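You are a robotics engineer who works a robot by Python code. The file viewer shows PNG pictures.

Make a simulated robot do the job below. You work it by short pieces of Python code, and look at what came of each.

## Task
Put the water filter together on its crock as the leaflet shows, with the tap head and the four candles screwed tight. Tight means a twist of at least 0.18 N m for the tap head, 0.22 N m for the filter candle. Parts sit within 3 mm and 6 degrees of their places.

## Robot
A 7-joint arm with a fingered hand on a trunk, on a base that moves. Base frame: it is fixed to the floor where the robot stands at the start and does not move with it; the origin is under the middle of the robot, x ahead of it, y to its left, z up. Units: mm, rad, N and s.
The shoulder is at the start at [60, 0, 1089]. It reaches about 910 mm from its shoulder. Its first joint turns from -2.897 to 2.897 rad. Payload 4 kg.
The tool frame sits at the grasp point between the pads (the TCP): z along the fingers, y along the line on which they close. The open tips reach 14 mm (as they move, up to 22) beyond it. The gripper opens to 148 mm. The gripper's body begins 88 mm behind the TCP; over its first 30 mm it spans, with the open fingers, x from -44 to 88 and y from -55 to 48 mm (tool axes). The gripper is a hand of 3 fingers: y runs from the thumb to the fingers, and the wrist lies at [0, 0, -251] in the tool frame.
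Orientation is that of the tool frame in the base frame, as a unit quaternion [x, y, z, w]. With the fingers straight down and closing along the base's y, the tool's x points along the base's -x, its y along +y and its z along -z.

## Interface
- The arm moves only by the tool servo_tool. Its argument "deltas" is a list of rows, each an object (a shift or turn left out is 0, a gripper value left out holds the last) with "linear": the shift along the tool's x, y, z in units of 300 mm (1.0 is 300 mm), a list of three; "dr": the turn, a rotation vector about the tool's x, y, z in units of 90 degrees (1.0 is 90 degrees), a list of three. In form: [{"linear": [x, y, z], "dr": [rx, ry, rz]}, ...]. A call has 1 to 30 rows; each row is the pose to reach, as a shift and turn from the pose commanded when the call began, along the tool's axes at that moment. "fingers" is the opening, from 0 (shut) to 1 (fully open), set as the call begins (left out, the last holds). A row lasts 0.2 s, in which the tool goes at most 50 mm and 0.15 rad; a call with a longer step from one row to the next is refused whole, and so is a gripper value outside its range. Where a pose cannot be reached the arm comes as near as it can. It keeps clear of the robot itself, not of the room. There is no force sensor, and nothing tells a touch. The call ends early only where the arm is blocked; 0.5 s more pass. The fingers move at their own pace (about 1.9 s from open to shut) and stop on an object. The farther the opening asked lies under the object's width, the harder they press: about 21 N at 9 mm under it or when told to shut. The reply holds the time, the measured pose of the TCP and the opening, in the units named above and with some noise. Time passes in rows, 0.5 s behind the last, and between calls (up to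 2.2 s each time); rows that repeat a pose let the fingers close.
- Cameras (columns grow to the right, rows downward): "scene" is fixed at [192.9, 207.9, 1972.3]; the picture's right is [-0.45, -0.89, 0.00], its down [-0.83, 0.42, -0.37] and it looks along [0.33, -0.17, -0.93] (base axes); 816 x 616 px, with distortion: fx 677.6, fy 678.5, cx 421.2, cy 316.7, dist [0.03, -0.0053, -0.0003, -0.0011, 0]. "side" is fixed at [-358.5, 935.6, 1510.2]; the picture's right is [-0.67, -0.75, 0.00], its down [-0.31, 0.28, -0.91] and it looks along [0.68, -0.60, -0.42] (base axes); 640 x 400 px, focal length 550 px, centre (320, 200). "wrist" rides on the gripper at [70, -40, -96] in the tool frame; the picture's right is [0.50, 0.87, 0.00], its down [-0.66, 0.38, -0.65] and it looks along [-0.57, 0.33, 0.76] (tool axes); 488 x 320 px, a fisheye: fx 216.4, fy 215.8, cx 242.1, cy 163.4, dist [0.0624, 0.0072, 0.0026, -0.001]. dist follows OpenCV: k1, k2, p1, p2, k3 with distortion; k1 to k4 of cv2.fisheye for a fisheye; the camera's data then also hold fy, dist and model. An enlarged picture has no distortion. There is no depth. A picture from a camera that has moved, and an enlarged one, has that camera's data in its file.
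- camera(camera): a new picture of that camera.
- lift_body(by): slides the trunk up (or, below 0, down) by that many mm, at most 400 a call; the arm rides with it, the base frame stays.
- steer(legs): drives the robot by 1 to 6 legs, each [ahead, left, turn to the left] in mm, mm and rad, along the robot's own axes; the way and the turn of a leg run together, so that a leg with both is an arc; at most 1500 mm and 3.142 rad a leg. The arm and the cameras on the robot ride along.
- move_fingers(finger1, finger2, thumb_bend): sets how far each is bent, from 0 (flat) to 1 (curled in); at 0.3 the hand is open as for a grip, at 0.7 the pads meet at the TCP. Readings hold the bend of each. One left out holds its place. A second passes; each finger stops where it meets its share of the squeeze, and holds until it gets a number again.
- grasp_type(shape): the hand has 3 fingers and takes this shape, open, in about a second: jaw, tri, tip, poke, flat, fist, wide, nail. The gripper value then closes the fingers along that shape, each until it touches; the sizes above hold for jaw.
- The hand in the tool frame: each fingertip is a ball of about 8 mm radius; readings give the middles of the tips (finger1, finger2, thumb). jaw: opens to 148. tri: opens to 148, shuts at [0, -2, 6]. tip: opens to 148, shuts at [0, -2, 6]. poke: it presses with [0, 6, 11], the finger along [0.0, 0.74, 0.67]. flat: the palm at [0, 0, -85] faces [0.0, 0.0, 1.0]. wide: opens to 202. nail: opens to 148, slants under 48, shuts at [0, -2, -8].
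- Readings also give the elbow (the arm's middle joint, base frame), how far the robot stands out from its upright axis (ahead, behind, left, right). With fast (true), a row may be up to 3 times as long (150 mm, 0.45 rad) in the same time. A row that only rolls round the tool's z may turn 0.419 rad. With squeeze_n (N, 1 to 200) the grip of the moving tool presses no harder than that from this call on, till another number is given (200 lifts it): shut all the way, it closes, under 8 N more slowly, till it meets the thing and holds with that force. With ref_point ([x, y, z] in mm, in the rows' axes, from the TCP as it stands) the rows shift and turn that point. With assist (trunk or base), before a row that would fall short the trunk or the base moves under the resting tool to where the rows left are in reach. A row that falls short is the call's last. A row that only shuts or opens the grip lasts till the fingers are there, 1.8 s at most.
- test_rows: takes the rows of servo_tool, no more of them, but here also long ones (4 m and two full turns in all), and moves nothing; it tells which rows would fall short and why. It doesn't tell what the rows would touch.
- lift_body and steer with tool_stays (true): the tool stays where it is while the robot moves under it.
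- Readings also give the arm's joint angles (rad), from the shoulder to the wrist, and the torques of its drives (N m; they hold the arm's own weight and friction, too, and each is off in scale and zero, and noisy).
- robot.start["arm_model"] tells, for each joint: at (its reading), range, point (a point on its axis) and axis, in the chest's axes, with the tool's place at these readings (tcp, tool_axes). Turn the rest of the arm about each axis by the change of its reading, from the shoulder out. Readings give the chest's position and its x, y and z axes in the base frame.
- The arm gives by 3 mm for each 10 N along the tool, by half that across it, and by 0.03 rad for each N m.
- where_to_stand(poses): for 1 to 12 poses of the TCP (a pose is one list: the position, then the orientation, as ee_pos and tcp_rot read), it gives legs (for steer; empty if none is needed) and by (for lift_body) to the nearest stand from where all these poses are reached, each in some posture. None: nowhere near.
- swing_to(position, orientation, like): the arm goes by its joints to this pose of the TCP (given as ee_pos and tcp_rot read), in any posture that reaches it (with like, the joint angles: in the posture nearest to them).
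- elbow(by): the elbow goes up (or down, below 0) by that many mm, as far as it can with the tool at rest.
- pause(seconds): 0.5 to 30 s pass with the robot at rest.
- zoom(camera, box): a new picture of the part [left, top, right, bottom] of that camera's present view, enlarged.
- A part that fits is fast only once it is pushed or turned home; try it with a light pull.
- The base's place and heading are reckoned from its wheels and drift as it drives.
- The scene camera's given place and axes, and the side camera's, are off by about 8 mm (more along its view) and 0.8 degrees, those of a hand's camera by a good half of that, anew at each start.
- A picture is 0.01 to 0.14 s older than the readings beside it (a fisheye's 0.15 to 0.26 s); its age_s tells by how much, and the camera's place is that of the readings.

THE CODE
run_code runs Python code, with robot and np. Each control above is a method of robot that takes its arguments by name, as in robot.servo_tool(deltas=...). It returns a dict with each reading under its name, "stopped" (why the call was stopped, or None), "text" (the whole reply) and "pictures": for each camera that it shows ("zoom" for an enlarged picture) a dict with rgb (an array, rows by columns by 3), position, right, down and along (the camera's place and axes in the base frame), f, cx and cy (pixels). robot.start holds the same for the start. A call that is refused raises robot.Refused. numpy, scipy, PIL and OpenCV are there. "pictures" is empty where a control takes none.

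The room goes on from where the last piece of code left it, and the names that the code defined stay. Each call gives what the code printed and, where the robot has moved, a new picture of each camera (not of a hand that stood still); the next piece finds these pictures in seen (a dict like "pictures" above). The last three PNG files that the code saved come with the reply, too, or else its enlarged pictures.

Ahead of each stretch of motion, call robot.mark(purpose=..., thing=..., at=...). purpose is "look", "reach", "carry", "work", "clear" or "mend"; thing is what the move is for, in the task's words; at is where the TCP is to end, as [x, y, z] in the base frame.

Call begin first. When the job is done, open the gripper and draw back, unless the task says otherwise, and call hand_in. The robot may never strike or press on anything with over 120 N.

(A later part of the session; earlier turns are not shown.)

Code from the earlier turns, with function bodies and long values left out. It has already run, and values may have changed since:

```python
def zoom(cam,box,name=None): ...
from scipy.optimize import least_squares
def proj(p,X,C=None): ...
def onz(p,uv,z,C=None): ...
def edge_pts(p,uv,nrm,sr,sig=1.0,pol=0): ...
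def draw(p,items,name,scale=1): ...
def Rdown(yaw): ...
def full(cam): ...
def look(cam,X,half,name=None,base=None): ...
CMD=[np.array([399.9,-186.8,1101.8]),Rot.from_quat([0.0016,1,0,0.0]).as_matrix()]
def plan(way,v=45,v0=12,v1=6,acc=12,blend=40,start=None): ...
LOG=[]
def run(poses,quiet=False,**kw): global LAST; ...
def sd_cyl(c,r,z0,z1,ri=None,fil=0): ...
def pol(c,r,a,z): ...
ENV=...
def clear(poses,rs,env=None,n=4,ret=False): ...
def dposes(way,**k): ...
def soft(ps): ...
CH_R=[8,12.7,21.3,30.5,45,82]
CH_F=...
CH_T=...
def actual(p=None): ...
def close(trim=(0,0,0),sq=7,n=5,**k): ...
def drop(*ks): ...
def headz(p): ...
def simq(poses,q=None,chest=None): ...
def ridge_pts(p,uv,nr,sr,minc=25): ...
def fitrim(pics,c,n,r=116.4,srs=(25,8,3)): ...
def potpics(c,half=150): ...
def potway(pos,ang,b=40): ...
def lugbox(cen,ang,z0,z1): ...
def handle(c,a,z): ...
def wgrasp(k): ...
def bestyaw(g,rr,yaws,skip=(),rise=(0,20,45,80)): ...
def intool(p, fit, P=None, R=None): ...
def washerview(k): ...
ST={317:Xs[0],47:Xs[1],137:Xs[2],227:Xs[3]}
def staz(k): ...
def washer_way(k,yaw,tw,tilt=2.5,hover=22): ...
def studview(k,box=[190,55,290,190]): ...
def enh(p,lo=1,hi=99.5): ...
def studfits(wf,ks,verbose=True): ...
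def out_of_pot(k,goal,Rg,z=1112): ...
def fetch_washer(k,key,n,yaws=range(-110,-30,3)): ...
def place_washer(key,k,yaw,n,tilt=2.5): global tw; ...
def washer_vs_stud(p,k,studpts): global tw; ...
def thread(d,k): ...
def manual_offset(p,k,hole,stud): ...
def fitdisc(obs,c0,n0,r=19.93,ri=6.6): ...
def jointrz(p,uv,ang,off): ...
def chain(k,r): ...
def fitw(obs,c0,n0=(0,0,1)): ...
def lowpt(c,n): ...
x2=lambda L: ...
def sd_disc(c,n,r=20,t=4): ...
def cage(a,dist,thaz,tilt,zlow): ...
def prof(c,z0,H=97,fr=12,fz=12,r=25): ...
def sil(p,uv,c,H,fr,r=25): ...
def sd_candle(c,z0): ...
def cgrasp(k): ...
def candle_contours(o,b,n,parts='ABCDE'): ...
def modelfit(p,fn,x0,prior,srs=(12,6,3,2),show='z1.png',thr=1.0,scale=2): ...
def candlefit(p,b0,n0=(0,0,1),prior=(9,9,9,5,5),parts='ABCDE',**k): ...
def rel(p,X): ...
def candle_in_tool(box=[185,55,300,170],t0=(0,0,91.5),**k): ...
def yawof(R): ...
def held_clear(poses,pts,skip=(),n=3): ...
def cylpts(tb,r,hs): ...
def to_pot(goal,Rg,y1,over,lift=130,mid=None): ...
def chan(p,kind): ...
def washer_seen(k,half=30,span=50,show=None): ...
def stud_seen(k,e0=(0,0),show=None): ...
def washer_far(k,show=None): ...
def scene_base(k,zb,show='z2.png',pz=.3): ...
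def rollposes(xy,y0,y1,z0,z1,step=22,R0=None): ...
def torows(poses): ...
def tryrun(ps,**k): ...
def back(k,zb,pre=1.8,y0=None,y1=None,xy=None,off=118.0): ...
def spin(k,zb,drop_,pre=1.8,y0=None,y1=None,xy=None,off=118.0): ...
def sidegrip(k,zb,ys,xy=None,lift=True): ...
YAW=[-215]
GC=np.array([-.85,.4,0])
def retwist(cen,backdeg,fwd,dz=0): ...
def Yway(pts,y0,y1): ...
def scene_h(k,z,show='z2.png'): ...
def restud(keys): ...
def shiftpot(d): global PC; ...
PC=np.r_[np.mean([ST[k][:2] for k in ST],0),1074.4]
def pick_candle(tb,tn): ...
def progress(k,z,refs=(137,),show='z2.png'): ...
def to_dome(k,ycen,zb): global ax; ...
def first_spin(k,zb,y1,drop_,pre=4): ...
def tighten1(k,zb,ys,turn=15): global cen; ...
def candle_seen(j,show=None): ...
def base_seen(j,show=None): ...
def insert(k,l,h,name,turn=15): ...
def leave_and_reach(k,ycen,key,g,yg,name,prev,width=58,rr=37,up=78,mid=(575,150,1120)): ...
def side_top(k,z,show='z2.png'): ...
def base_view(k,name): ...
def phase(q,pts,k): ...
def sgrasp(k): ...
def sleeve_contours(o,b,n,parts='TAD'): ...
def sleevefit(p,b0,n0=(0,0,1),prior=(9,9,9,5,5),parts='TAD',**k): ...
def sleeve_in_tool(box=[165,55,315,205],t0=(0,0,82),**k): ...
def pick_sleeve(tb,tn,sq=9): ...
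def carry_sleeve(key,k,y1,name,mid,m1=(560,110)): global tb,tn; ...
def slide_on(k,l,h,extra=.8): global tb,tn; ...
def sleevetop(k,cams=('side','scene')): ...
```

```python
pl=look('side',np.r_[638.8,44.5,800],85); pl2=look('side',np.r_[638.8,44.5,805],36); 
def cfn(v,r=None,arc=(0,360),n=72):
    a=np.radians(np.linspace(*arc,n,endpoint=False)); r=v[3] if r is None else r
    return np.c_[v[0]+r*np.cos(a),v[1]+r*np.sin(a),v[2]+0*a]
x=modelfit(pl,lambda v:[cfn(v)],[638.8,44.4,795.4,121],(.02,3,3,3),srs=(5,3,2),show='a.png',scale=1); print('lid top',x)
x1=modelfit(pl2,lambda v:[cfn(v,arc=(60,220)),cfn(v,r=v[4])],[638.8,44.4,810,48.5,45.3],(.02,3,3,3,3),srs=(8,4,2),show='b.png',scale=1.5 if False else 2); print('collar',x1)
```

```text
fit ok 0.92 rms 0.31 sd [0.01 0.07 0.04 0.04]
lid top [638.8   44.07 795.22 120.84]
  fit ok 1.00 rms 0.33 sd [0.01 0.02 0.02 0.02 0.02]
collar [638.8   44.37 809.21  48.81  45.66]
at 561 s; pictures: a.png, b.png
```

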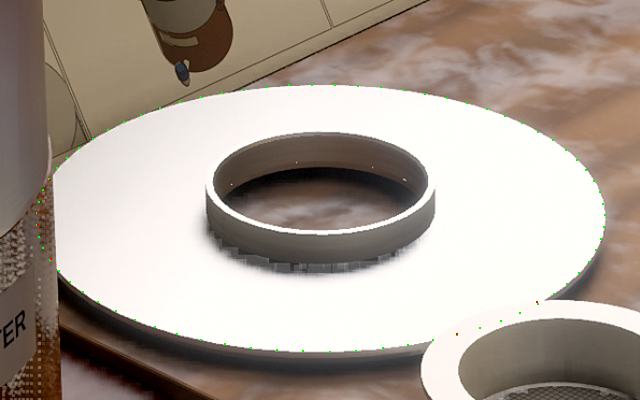

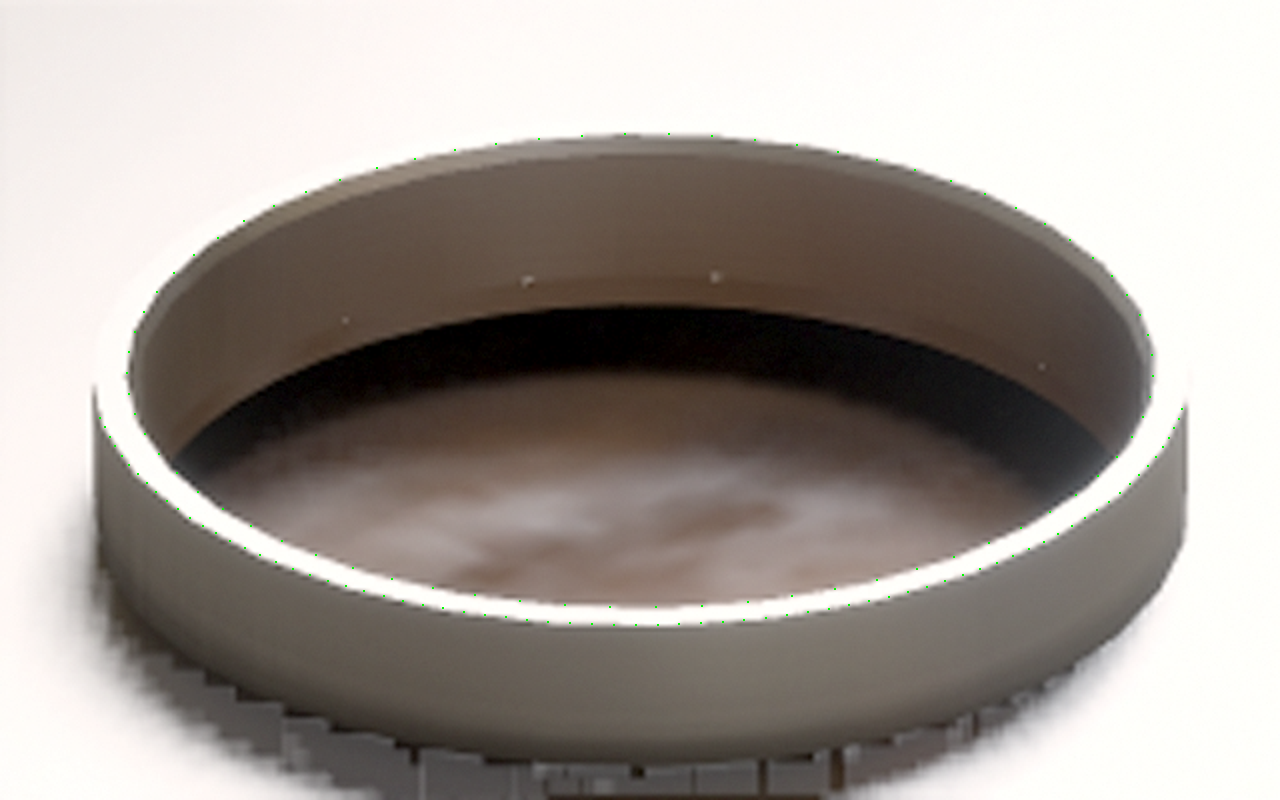

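```python
print(CH_R); print(CH_F); print(CH_T)
for r in (16,35,50,54,59,61,66): print(r,chain(0,r)[1:].round(1).tolist(),chain(2,r)[1:].round(1).tolist())
for c0,c1,r in LOG:
    if r['width']>85: print(r['time_s'],np.round(c0,1),r['shape'],r['width'],r['fingertips'])
```

```text
[8, 12.7, 21.3, 30.5, 45, 82]
{'J2': ([42, 45, 51, 55.5, 60.5, 67], [-35.5, -35.5, -37.5, -39.5, -42, -45]), 'J3': ([26, 30.5, 39, 47, 57, 78], [-5.5, -6, -7.5, -8.5, -10, -12.5]), 'T': ([11.3, 16, 24.6, 33.7, 48, 84], [10.8, 10.8, 10.6, 10.3, 9.5, 7])}
{'J2': ([45, 48, 53, 57, 61.5, 67], [-38, -38.5, -40, -41, -43, -45]), 'J3': ([21, 25.5, 33.5, 42, 54, 78], [-10, -10.5, -12, -12.5, -12.5, -12.5]), 'T': ([11, 15.5, 24, 33, 47.5, 84], [10, 10, 10, 9.5, 9, 7])}
16 [[41.0, 23.7, -36.3], [29.2, 16.9, -6.6], [16.7, 9.6, 10.7]] [[-0.0, -49.9, -39.1], [-0.0, -28.6, -11.1], [-0.0, -18.8, 10.0]]
35 [[49.4, 28.5, -40.3], [43.4, 25.1, -9.0], [33.0, 19.1, 10.1]] [[-0.0, -58.4, -41.6], [-0.0, -45.7, -12.5], [-0.0, -37.5, 9.3]]
50 [[53.2, 30.7, -42.4], [51.8, 29.9, -10.3], [45.8, 26.4, 9.2]] [[-0.0, -62.2, -43.3], [-0.0, -57.2, -12.5], [-0.0, -52.4, 8.7]]
54 [[53.8, 31.0, -42.7], [53.8, 31.1, -10.6], [49.2, 28.4, 8.9]] [[-0.0, -62.8, -43.5], [-0.0, -59.8, -12.5], [-0.0, -56.4, 8.5]]
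59 [[54.5, 31.5, -43.1], [56.2, 32.5, -10.9], [53.4, 30.8, 8.6]] [[-0.0, -63.6, -43.8], [-0.0, -63.1, -12.5], [-0.0, -61.3, 8.2]]
61 [[54.8, 31.7, -43.3], [57.2, 33.0, -11.1], [55.1, 31.8, 8.4]] [[-0.0, -63.9, -43.9], [-0.0, -64.4, -12.5], [-0.0, -63.3, 8.1]]
66 [[55.6, 32.1, -43.7], [59.7, 34.5, -11.4], [59.3, 34.2, 8.1]] [[-0.0, -64.6, -44.1], [-0.0, -67.6, -12.5], [-0.0, -68.2, 7.9]]
at 561 s; pictures: none, as the robot has not moved
```

```python
a=full('scene'); b=full('side')
uv=np.array([[405,560],[409,505],[420,473],[445,449],[480,437],[510,436]],float)
for z in (900,950,1000): print(z,onz(a,uv,z).round(0)[:,:2].tolist())
items=[]
for z,col in ((900,(255,0,0)),(950,(0,255,0)),(1000,(255,255,0))):
    X=onz(a,uv,z); items.append((proj(b,X),col)); print(proj(b,X).round(0).tolist())
draw(b,items,'a.png',2)
```

```text
900 [[246.0, 195.0], [313.0, 155.0], [348.0, 119.0], [363.0, 67.0], [355.0, 10.0], [335.0, -34.0]]
950 [[243.0, 196.0], [307.0, 158.0], [341.0, 123.0], [355.0, 74.0], [348.0, 19.0], [329.0, -22.0]]
1000 [[241.0, 196.0], [302.0, 160.0], [333.0, 127.0], [347.0, 80.0], [340.0, 28.0], [322.0, -11.0]]
[[393.0, 274.0], [382.0, 254.0], [381.0, 243.0], [391.0, 233.0], [410.0, 226.0], [429.0, 223.0]]
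[[395.0, 253.0], [384.0, 235.0], [383.0, 224.0], [393.0, 215.0], [412.0, 209.0], [430.0, 207.0]]
[[398.0, 231.0], [387.0, 215.0], [386.0, 205.0], [395.0, 197.0], [413.0, 192.0], [431.0, 189.0]]
at 561 s; pictures: a.png
```

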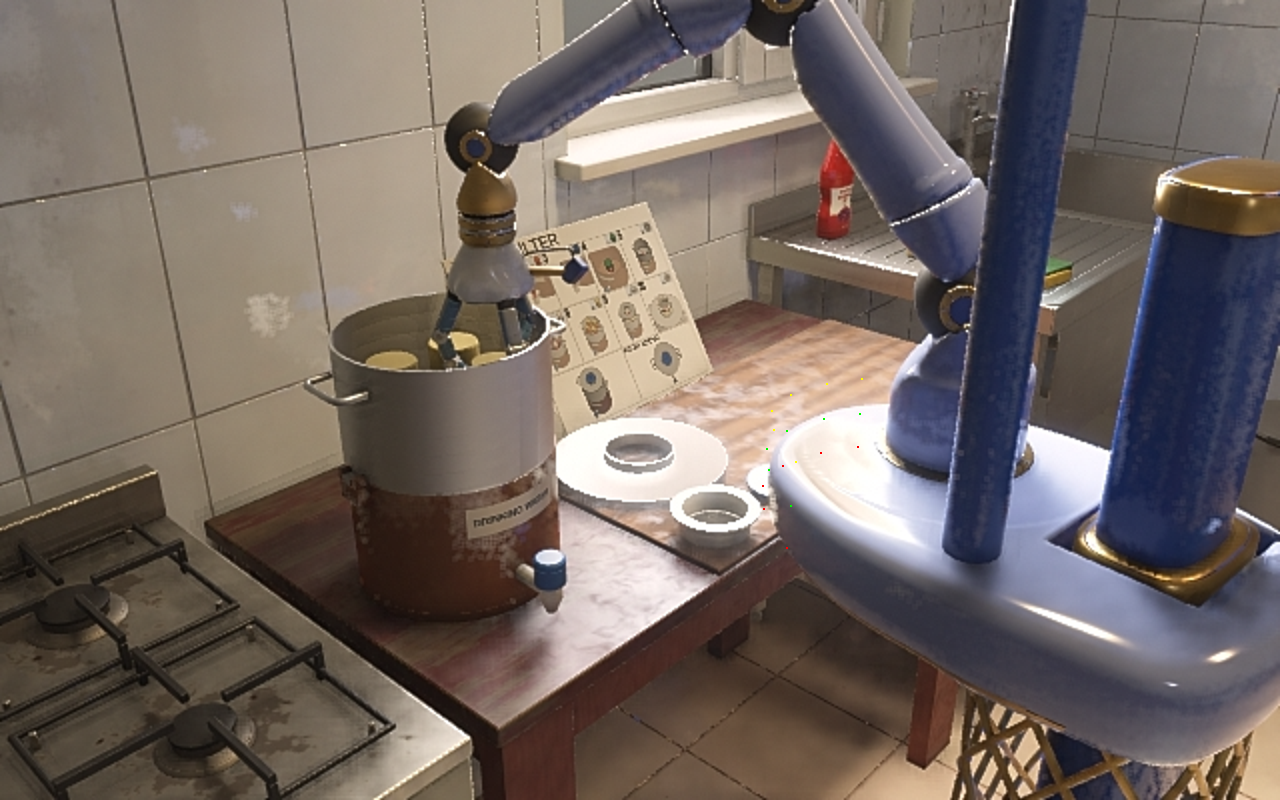

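```python
ENV['on227']=sd_cyl(ST[227],27,932,1035.6)
P,R=CMD[0].copy(),CMD[1].copy(); inw=pol((0,0),-1,staz(227),0)
a=[(P,R),(P+[0,0,5]+inw*.5,R),(P+[0,0,18]+inw*1.5,R),(P+[0,0,42]+inw*4,R),(P+[0,0,68]+inw*5,R),(P+[0,0,86]+inw*3+[0,-4,0],R)]
print(clear(a,39.5,ret=True)[:3])
LID=np.array([638.8,44.3,795.2]); yg=-50; g=LID+[0,0,21.3]-Rdown(yg)@GC
sv=[CMD[0].copy(),CMD[1].copy()]; CMD[0],CMD[1]=a[-1][0].copy(),a[-1][1].copy()
way=Yway([((590,200,1135),.25,60),(g+[-8,25,170],.85,90),(g+[0,0,40],1,20)],17.3,yg)+[(g,Rdown(yg))]
o=clear(dposes(way),59,env={k:v for k,v in ENV.items() if k not in('lid','tray')},ret=True); print(o[:4])
ps=soft(plan(way,v=48,v0=16,v1=2,acc=13)); CMD[0],CMD[1]=sv
Q=simq(a+ps); print(len(ps))
assert o[0][0]>8 and Q[:,7].max()<1
robot.mark(purpose='clear',thing='yellow sleeve 4',at=a[-1][0].round().tolist()); run(a,fingers=63/148,squeeze_n=14,quiet=True)
ENV['on227']=sd_cyl(ST[227],29,932,1035.6)
robot.mark(purpose='reach',thing='lid',at=g.round().tolist()); run(ps,fingers=102/148); YAW[0]=yg
look('side',LID+[0,0,15],45,'s.png'); zoom('wrist',[110,20,370,280],'w.png')
```

```text
[(3.2, 'pot2', 'f2p', 0), (3.3, 'on227', 'f2d', 2), (14.9, 'hb', 'f2m', 0)]
[(12.7, 'hb', 'f0d', 26), (23.5, 'pot2', 'f2d', 1), (64.3, 'on317', 'f1d', 2), (64.6, 'on47', 'f1d', 0)]
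q min [-0.44  0.31 -0.03  1.48 -0.18  0.47 -1.11] 
q max [-0.08  0.87  0.32  1.85  0.04  1.24 -0.67  0.  ] 
max step [0.06 0.09 0.05 0.06 0.03 0.1  0.07]
15
t 566.3 pos [638.4  43.  815.9] err [ 0.45 -1.69 -0.6 ] rot err deg [-0.16  0.2   0.1 ] w 100.1 stop None
   q [-0.091, 0.866, -0.031, 1.806, 0.047, 0.471, -0.672] tau [0.23, -15.91, 0.1, -3.38, -0.03, -0.03, -0.03] chest z 1149.6
   tips [[50.7, 28.6, 6.2], [-51.0, 29.6, 6.1], [-0.7, -58.8, 6.5]] bend [0.43, 0.43, 0.43]
at 566 s; pictures: scene, wrist, side, s.png, w.png
```

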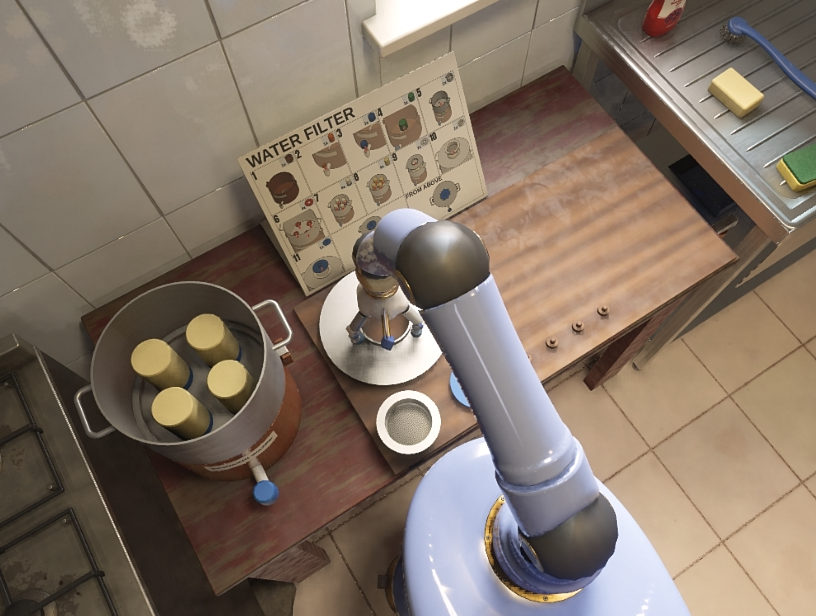

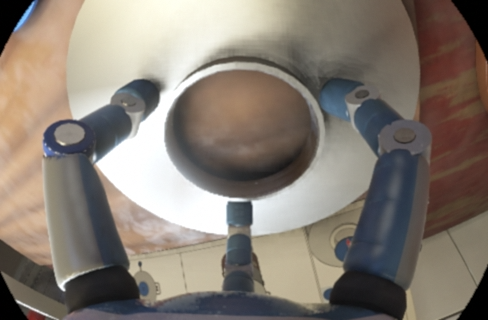

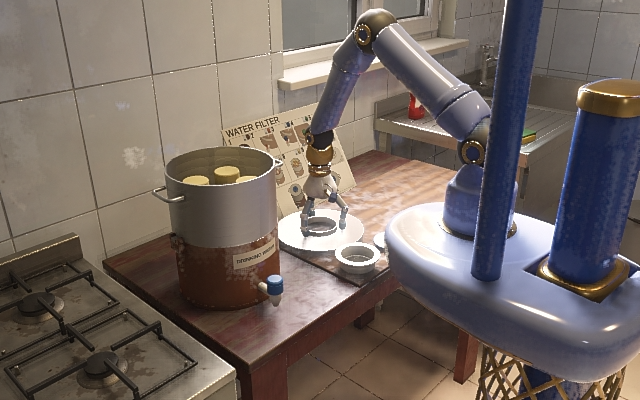

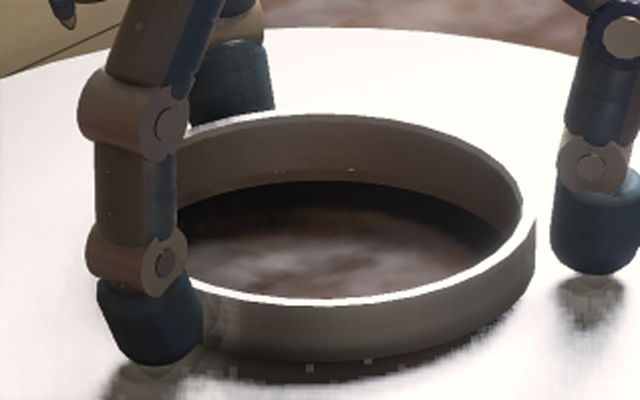

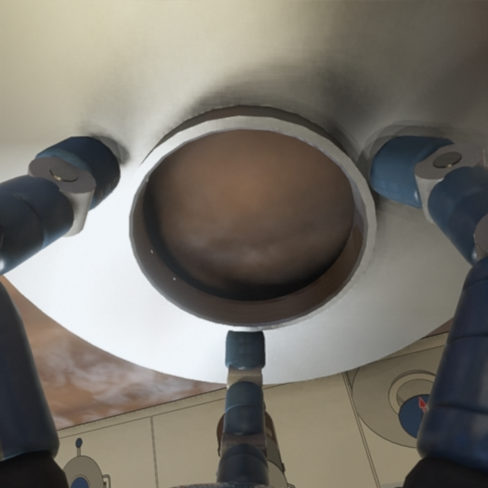

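```python
def ring(b,n,r,h,arc=(0,360),m=60,u=None):
    n=n/np.linalg.norm(n); u=np.array([1.,0,0]) if u is None else u; u=u-(u@n)*n; u/=np.linalg.norm(u); w=np.cross(n,u); a=np.radians(np.linspace(*arc,m,endpoint=False))
    return b+h*n+np.outer(r*np.cos(a),u)+np.outer(r*np.sin(a),w)
nn=lambda v:np.array([v[3]/100,v[4]/100,1])/np.linalg.norm([v[3]/100,v[4]/100,1])
def lid_in_tool(t0=(0,0,21),srs=(7,4,2),prior=(6,6,4,2,2)):
    p=zoom('wrist',[55,0,435,260]); P,R=actual(p); b0=P+R@np.array(t0); u=R@np.array([.866,-.5,0])
    fn=lambda v:[ring(v[:3],nn(v),45.65,14,u=u),ring(v[:3],nn(v),48.75,14,(-75,75),24,u=u),ring(v[:3],nn(v),120.9,0,(130,230),30,u=u),ring(v[:3],nn(v),120.9,0,(25,85),18,u=u),ring(v[:3],nn(v),120.9,0,(-85,-25),18,u=u)]
    x=modelfit(p,fn,[*b0,0,0],prior,srs=srs); tb=R.T@(x[:3]-P); tn=R.T@nn(x)
    print('lid top in tool',tb.round(2),'normal',tn.round(4),'base',x[:3].round(2),'TCP-CMD',P-CMD[0]); return tb,tn
tb,tn=lid_in_tool()
for k in (47,317,137,227): 
    for nm in ('side','scene'):
        if nm=='side' and k==137: continue
        p=look(nm,np.r_[ST[k][:2],1035],45)
        x=modelfit(p,lambda v:[cfn(v,r=26.95,n=60)],[*ST[k][:2],1036],(.02,.02,5) if nm=='side' else (3,3,.02),srs=(8,4,2),show=None)
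        print(k,nm,x-[*ST[k][:2],1035.6])
pr=[look('scene',PC,135,'a.png'),look('side',PC,90)]
PC2,nP=fitrim(pr,PC,np.array([0,0,1.]),srs=(8,4,3))
```

```text
fit ok 0.92 rms 0.33 sd [0.05 0.05 0.05 0.08 0.08]
lid top in tool [ 0.19  1.13 20.98] normal [-0. -0. -1.] base [639.34  45.03 795.23] TCP-CMD [ 0.72 -0.49 -0.29]
  fit ok 0.80 rms 0.32 sd [0.01 0.04 0.02]
47 side [-0.   -0.33  0.46]
  fit ok 0.95 rms 0.38 sd [0.02 0.01 0.01]
47 scene [ 0.3 -0.3  0.4]
  fit ok 0.98 rms 0.21 sd [0.01 0.03 0.02]
317 side [-0.   -0.93  0.34]
  fit ok 1.00 rms 0.41 sd [0.02 0.02 0.01]
317 scene [-0.22 -0.7   0.4 ]
  fit ok 0.72 rms 0.32 sd [0.02 0.02 0.01]
137 scene [-0.29 -0.03  0.4 ]
  fit ok 0.65 rms 0.62 sd [0.01 0.01 0.03]
227 side [-0.   -0.    0.61]
  fit ok 0.88 rms 0.38 sd [0.02 0.02 0.01]
227 scene [ 0.07 -0.2   0.4 ]
rim [ 609.14  356.66 1074.31] lean deg x,y [0.11 0.02] inliers 163 [91, 74]
at 566 s; pictures: z1.png, a.png
```

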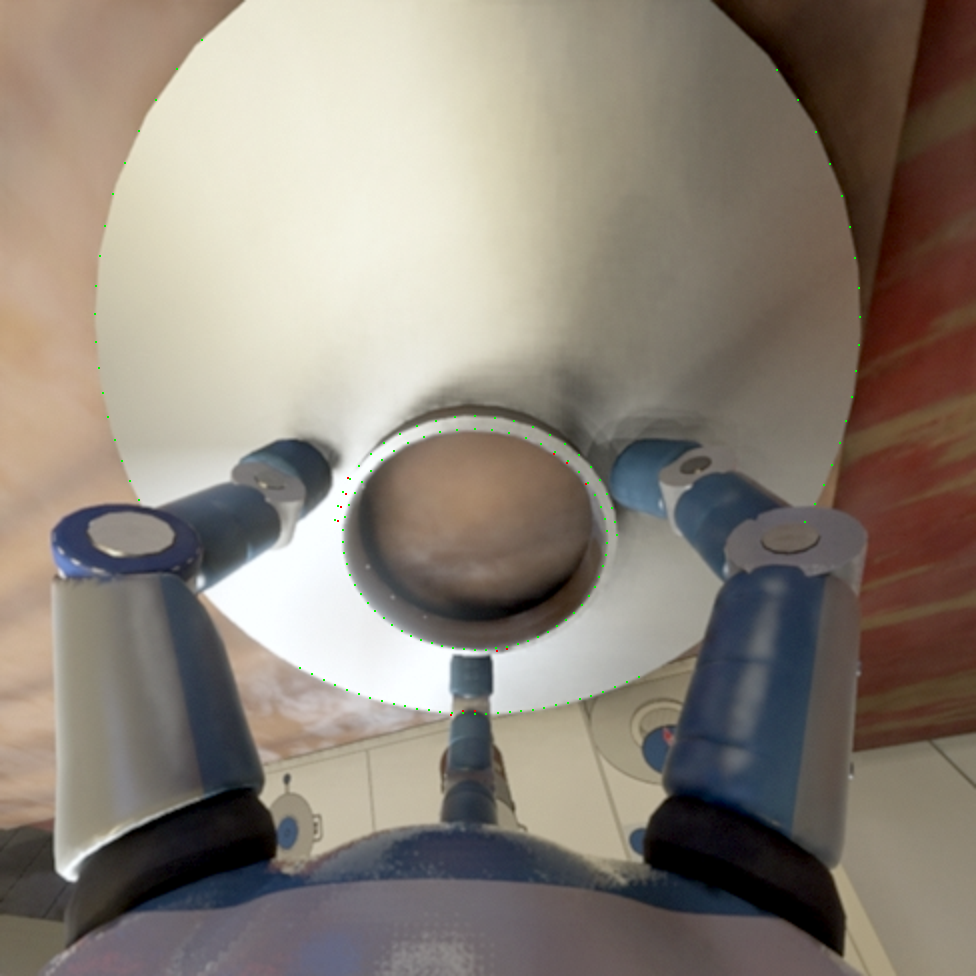

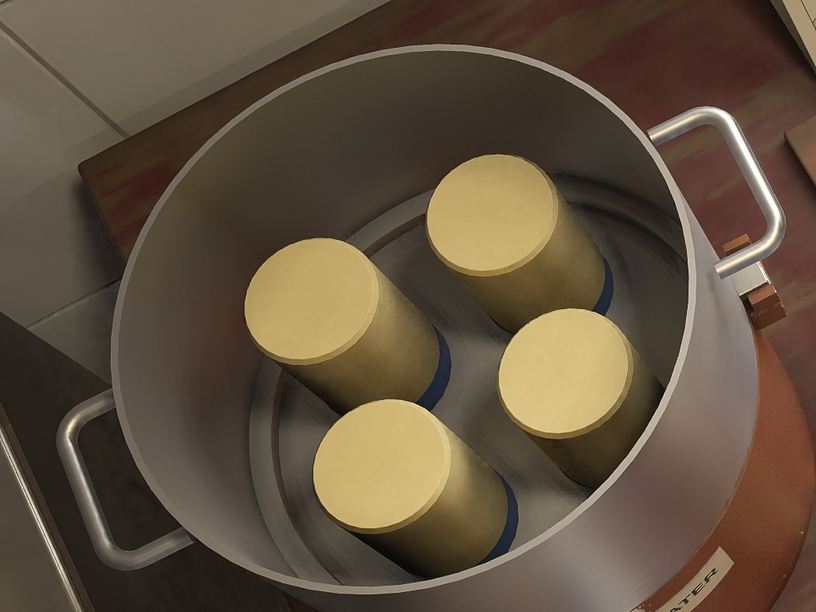

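```python
p=look('side',LID+[0,0,15],55); P,R=CMD[0]+[.3,-.8,-.3],CMD[1]
items=[]
for k in range(3):
    c=P+R@chain(k,58.3)[3]; d=c-np.array(p['position']); d/=np.linalg.norm(d)
    items.append(ring(c,d,10.3,0,m=40))
    print(k,c,c[2]-10.3-795.2)
draw(enh(p),[np.vstack(items)],'a.png',2)
```

```text
0 [627.66 103.91 807.6 ] 2.098648648648691
1 [695.51  23.05 807.6 ] 2.098648648648691
2 [591.81   4.93 807.92] 2.418918918918962
at 566 s; pictures: a.png
```

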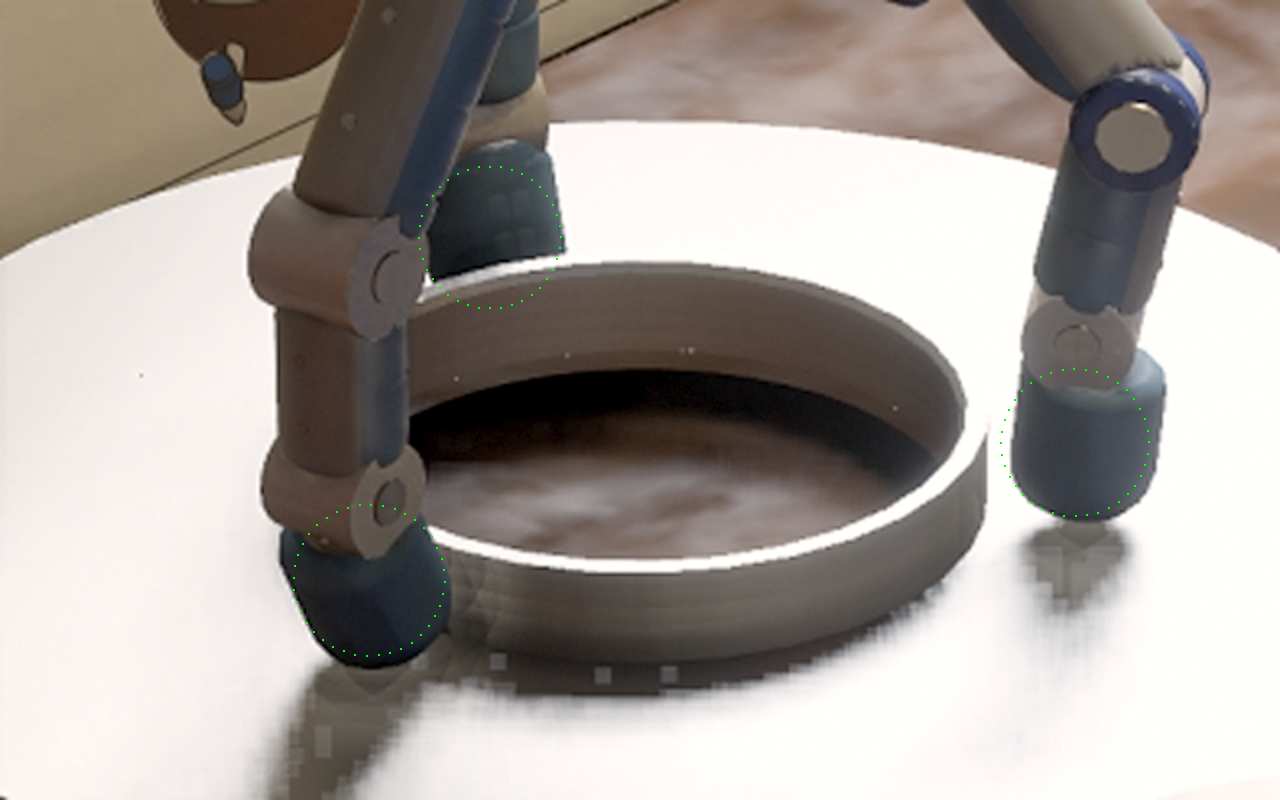

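```python
close(CMD[1]@np.r_[(tb-GC)[:2]*.8,0.6],16,3)
tb,tn=lid_in_tool(t0=tb-[.8,.6,.6])
look('side',LID+[0,0,15],55,'s.png')
```

```text
t 567.3 pos [637.3  44.9 816.4] err [-0.56 -0.8   0.5 ] rot err deg [-0.16  0.2   0.1 ] w 90.6 stop None
   q [-0.094, 0.867, -0.031, 1.806, 0.047, 0.471, -0.67] tau [0.41, -15.6, -0.24, -3.05, -0.1, 0.1, -0.02] chest z 1149.6
   tips [[46.4, 26.6, 5.2], [-46.9, 26.5, 5.7], [-0.2, -52.7, 6.3]] bend [0.46, 0.45, 0.46]
  fit ok 0.90 rms 0.35 sd [0.06 0.06 0.05 0.08 0.09]
lid top in tool [-0.18 -0.78 19.65] normal [-0. -0. -1.] base [637.27  44.84 796.63] TCP-CMD [-0.06 -0.18  0.39]
at 567 s; pictures: scene, wrist, side, z1.png, s.png
```

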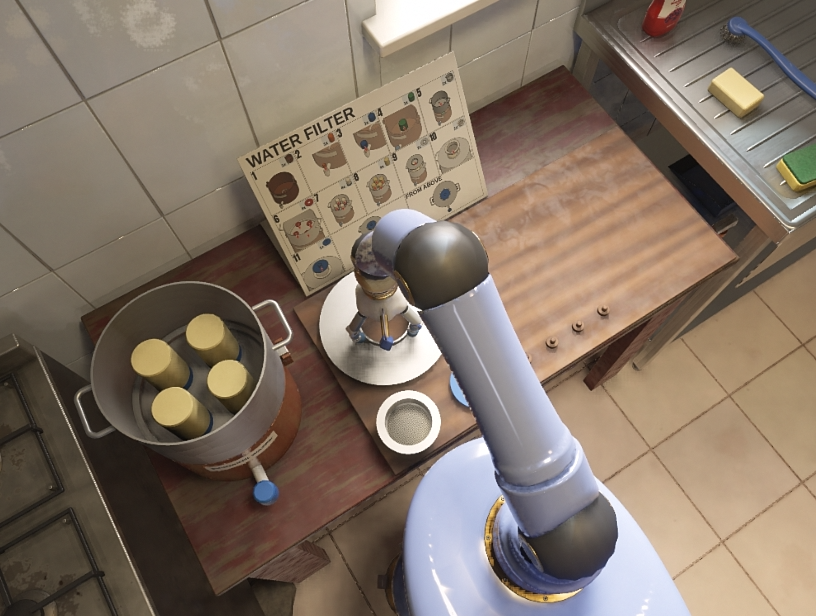

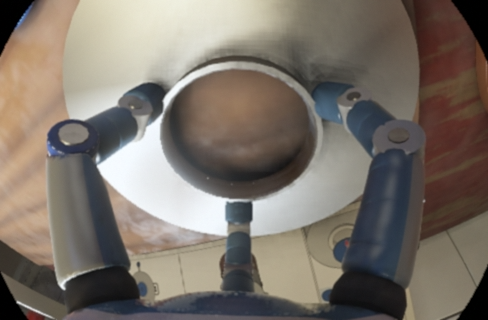

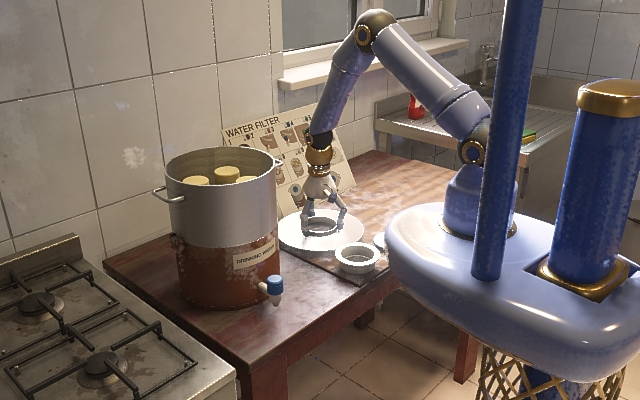

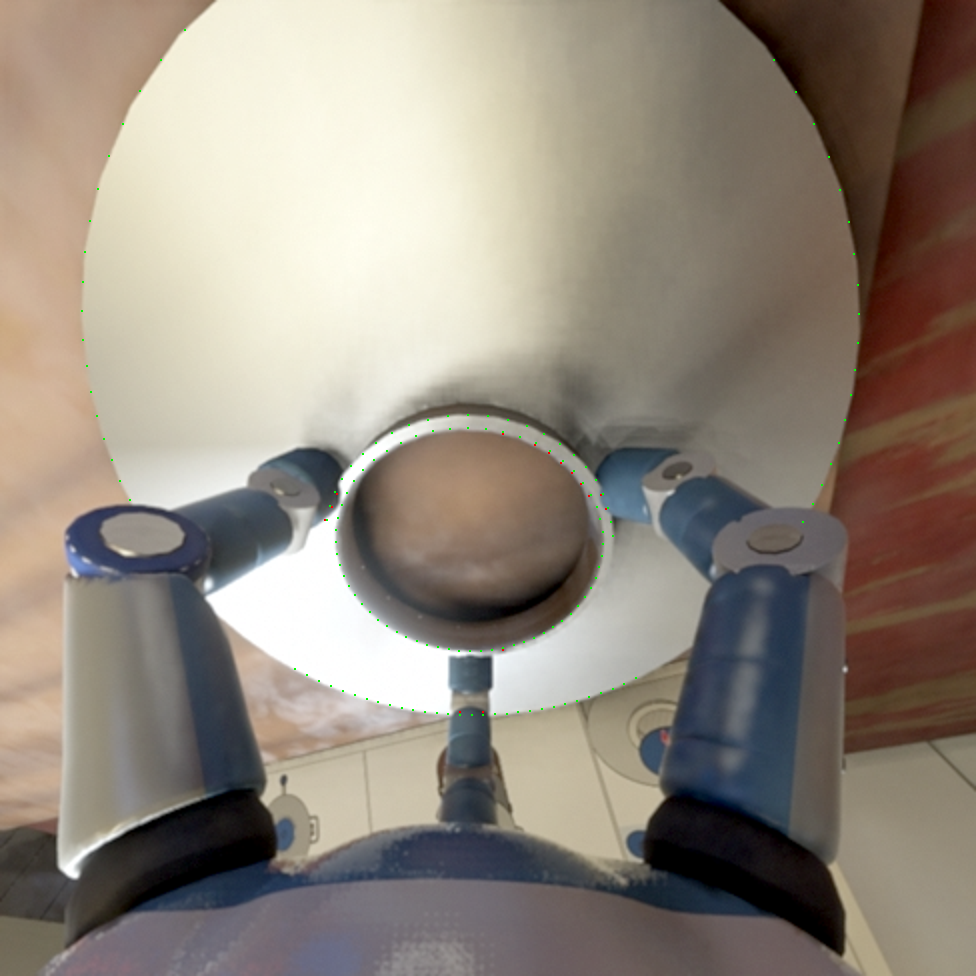

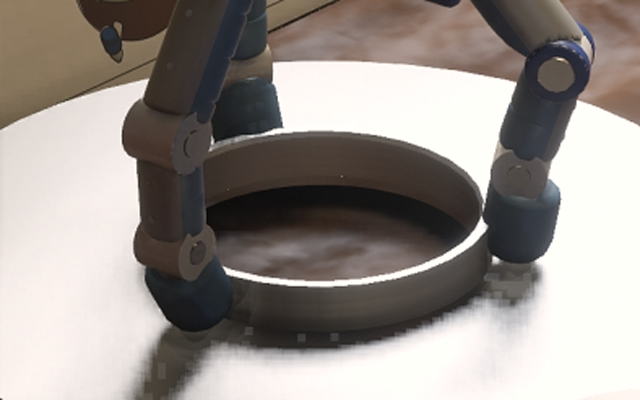

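```python
PC=PC2.copy(); drop('lid'); R=CMD[1].copy(); P=CMD[0].copy()
goal=PC+[0,0,10+5]-R@tb
way=[(P+[-1,0,60],R,30),(np.array([628,52,1136.]),R,85),(np.r_[goal[:2]+[1,-12],1130],R,25),(goal,R)]
D=dposes(way); 
pts=np.vstack([ring(tb,np.array([0,0,1.]),121,0),ring(tb,np.array([0,0,1.]),121,3),ring(tb,np.array([0,0,1.]),114.5,10),ring(tb,np.array([0,0,1.]),80,3)])
print(held_clear(D[2:-3],pts,skip=('tray',),n=6)); print(clear(D,54,ret=True)[:3])
ps=soft(plan(way,v=42,v0=4,v1=1.5,acc=9)); print(len(ps),np.round([p for p,_ in ps],0).tolist()); Q=simq(ps)
```

```text
[(19.9, 'strainer', 0), (25.6, 'pot2', 55), (31.5, 'hb', 22), (31.5, 'leaflet', 0), (36.7, 'cap', 0), (43.4, 'forks', 12)]
[(11.5, 'tray', 'f0d', 0), (37.8, 'pot2', 'f1d', 51), (54.2, 'on317', 'f1d', 60)]
21 [[638.0, 46.0, 824.0], [637.0, 46.0, 841.0], [637.0, 46.0, 866.0], [636.0, 46.0, 899.0], [635.0, 47.0, 939.0], [633.0, 48.0, 980.0], [632.0, 49.0, 1020.0], [631.0, 50.0, 1061.0], [629.0, 61.0, 1100.0], [626.0, 91.0, 1126.0], [623.0, 131.0, 1134.0], [621.0, 171.0, 1134.0], [619.0, 212.0, 1133.0], [616.0, 251.0, 1132.0], [614.0, 285.0, 1131.0], [613.0, 313.0, 1131.0], [611.0, 336.0, 1130.0], [610.0, 350.0, 1122.0], [610.0, 355.0, 1113.0], [610.0, 357.0, 1109.0], [610.0, 357.0, 1109.0]]
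q min [-0.63  0.31 -0.05  1.19 -0.05  0.48 -0.67] 
q max [-0.09  0.85  0.08  1.85  0.05  1.36  0.01  0.  ] 
max step [0.07 0.09 0.02 0.07 0.01 0.11 0.09]
at 567 s; pictures: none, as the robot has not moved
```

```python
robot.mark(purpose='carry',thing='lid',at=(goal-[0,0,12]).round().tolist())
run(ps)
tb2,tn2=lid_in_tool(t0=tb)
look('side',PC,90,'s.png'); look('scene',PC,135,'c.png')
```

```text
t 571.8 pos [ 610.3  357.3 1108.9] err [ 0.68  0.   -0.06] rot err deg [ 0.    0.   -0.05] w 89.9 stop None
   q [-0.632, 0.623, 0.073, 1.189, -0.042, 1.33, 0.002] tau [-0.03, -16.85, 0.55, -6.48, -0.01, -0.03, -0.02] chest z 1149.6
   tips [[46.4, 26.6, 5.2], [-46.9, 26.5, 5.7], [-0.2, -52.7, 6.3]] bend [0.46, 0.45, 0.46]
  fit ok 0.83 rms 0.35 sd [0.05 0.06 0.05 0.08 0.09]
lid top in tool [-0.16 -0.25 19.85] normal [-0. -0. -1.] base [ 609.37  357.91 1088.48] TCP-CMD [-0.13  0.86 -0.63]
at 572 s; pictures: scene, wrist, side, z1.png, s.png, c.png
```

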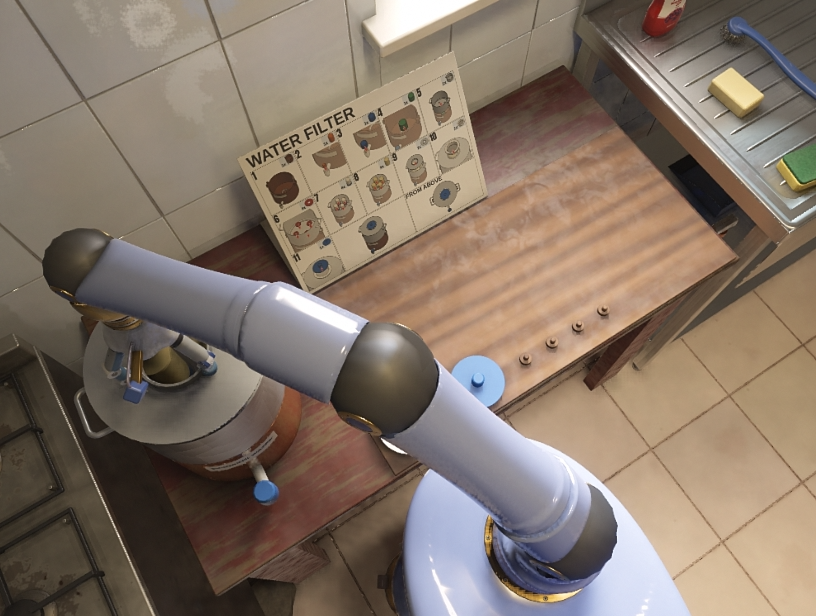

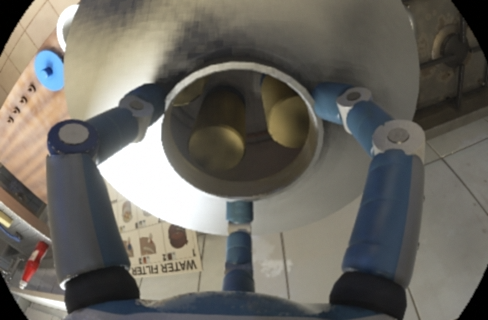

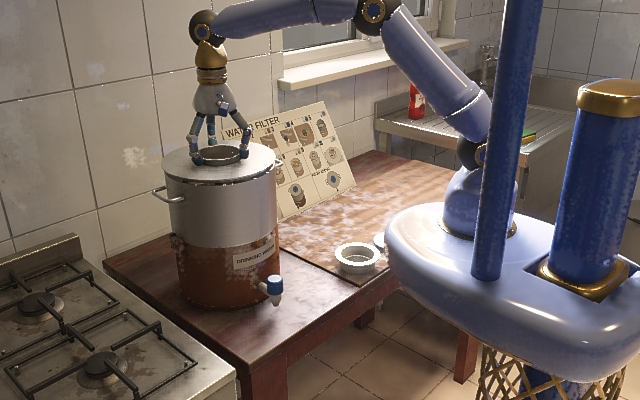

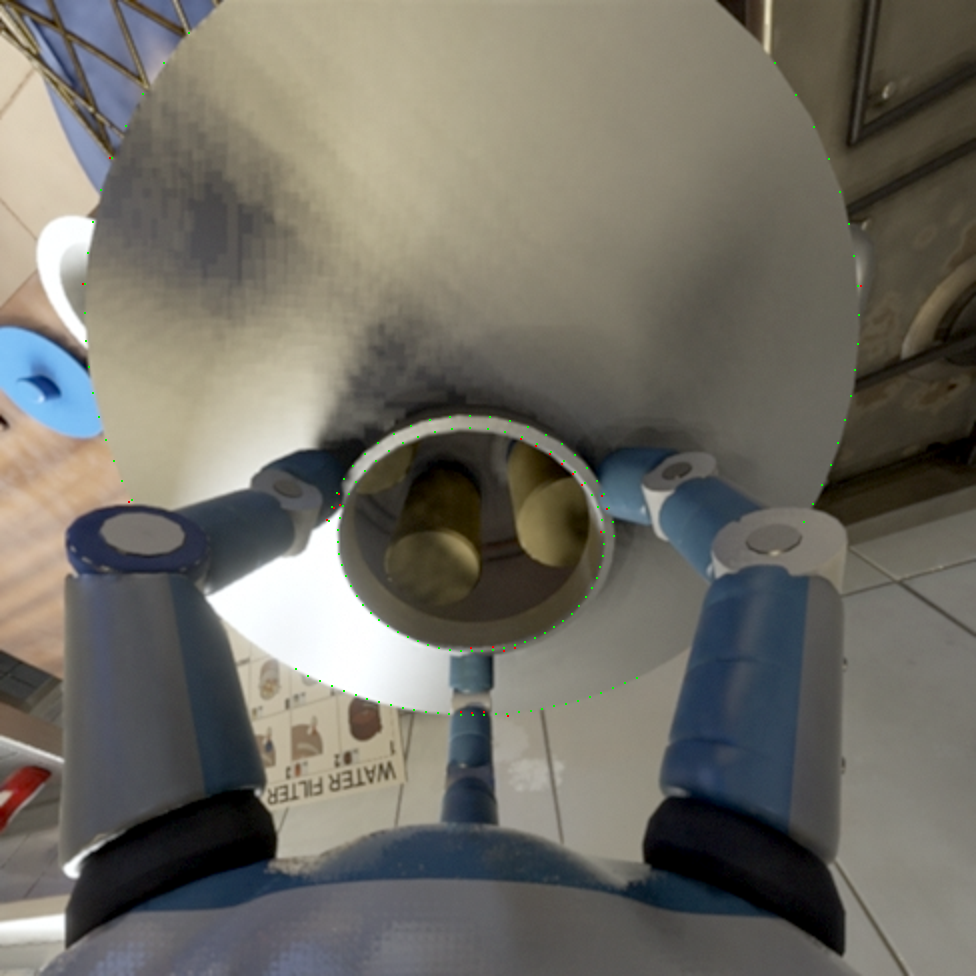

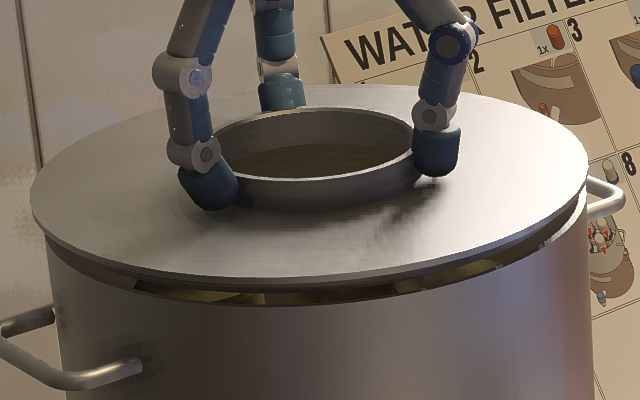

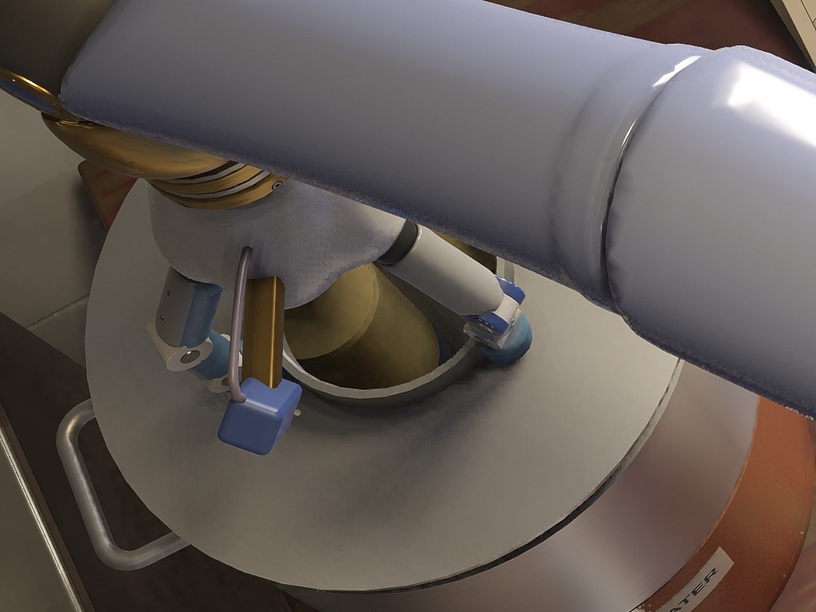

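```python
def multifit(pf,x0,prior,srs=(6,3,2),thr=1.0,show=('m0.png','m1.png','m2.png'),scale=1):
    x=np.array(x0,float); x0=x.copy(); prior=np.array(prior,float)
    for sr in srs:
        obs=[]
        for p,fn in pf:
            U=[proj(p,c) for c in fn(x)]; N=[]
            for uv in U:
                tg=np.gradient(uv,axis=0); nr=np.c_[tg[:,1],-tg[:,0]]; N.append(nr/np.linalg.norm(nr,axis=1)[:,None])
            U=np.vstack(U); N=np.vstack(N); E,st,idx=edge_pts(p,U,N,sr,1.0,0); obs.append((p,fn,E,N[idx],idx))
        rr=lambda v:[((proj(p,np.vstack(fn(v)))[idx]-E)*N).sum(1) for p,fn,E,N,idx in obs]
        s=least_squares(lambda v:np.concatenate(rr(v)+[(v-x0)/prior]),x,loss='cauchy',f_scale=max(.5,sr/5),x_scale=np.minimum(prior,1)); x=s.x
    for (p,fn,E,N,idx),res,nm in zip(obs,rr(x),show or [None]*9):
        ok=np.abs(res)<thr; print('  ok %.2f rms %.2f'%(ok.mean(),np.sqrt(np.mean(res[ok]**2))),end='')
        if nm: draw(enh(p),[np.vstack(fn(x)),(E[~ok],(255,0,0))],nm,scale)
    print(); return x
def lidfix(z0):
    a=look('side',PC+[0,0,8],85); b=look('scene',PC+[0,0,8],135)
    return multifit([(a,lambda v:[ring(v[:3],nn(v),120.9,0,m=90)]),(b,lambda v:[ring(v[:3],nn(v),120.9,0,(40,250),m=70)])],[*PC[:2],z0,0,0],(5,5,5,2,2),srs=(5,3,2))
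x=lidfix(1089); print(x,x[:3]-PC)
```

```text
ok 0.91 rms 0.24  ok 0.79 rms 0.33
[ 611.09  357.21 1087.88    0.19   -0.29] [ 1.95  0.55 13.57]
at 572 s; pictures: m0.png, m1.png
```

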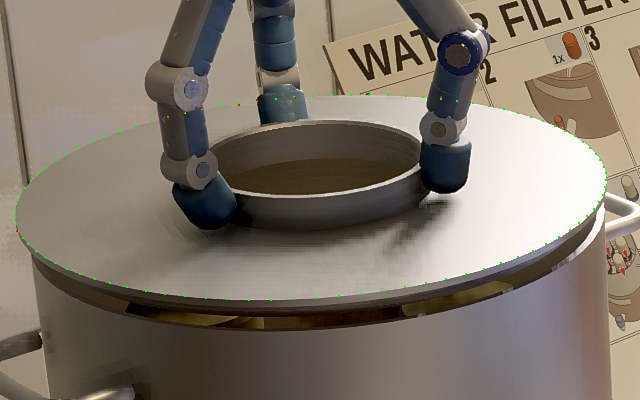

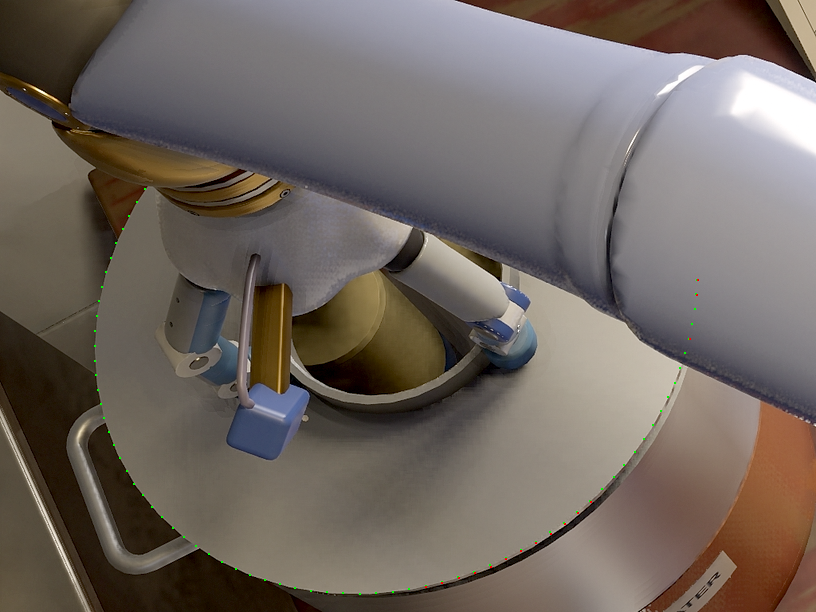

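```python
p=zoom('wrist',[155,50,335,215]); P,R=actual(p); u=R@np.array([.866,-.5,0]); L=P+R@tb2; n=R@tn2
S={47:ST[47][:2]+[.3,-.3],317:ST[317][:2]+[-.22,-.7]}
def fn(v):
    return [ring(np.r_[S[317]+v[:2],1036],np.array([0,0,1.]),26.95,0,(100,260),30,u=u),ring(np.r_[S[47]+v[:2],1036],np.array([0,0,1.]),26.95,0,(170,280),20,u=u)]
o=modelfit(p,fn,[0,0],(4,4),srs=(8,4,2),show='a.png'); print(o,'lid - rim',L[:2]-o-PC[:2])
x2=modelfit(p,lambda v:[ring(np.r_[v[:2],L[2]],n,45.65,14,u=u),ring(np.r_[v[:2],L[2]],n,48.75,14,(-50,50),24,u=u)],L[:2],(3,3),srs=(4,2),show='b.png'); print(x2-L[:2],'lid - rim',x2-o-PC[:2])
```

```text
fit ok 0.76 rms 0.41 sd [0.06 0.07]
[-1.67  1.15] lid - rim [1.9 0.1]
  fit ok 0.86 rms 0.57 sd [0.02 0.03]
[ 0.06 -0.02] lid - rim [1.95 0.08]
at 572 s; pictures: a.png, b.png
```

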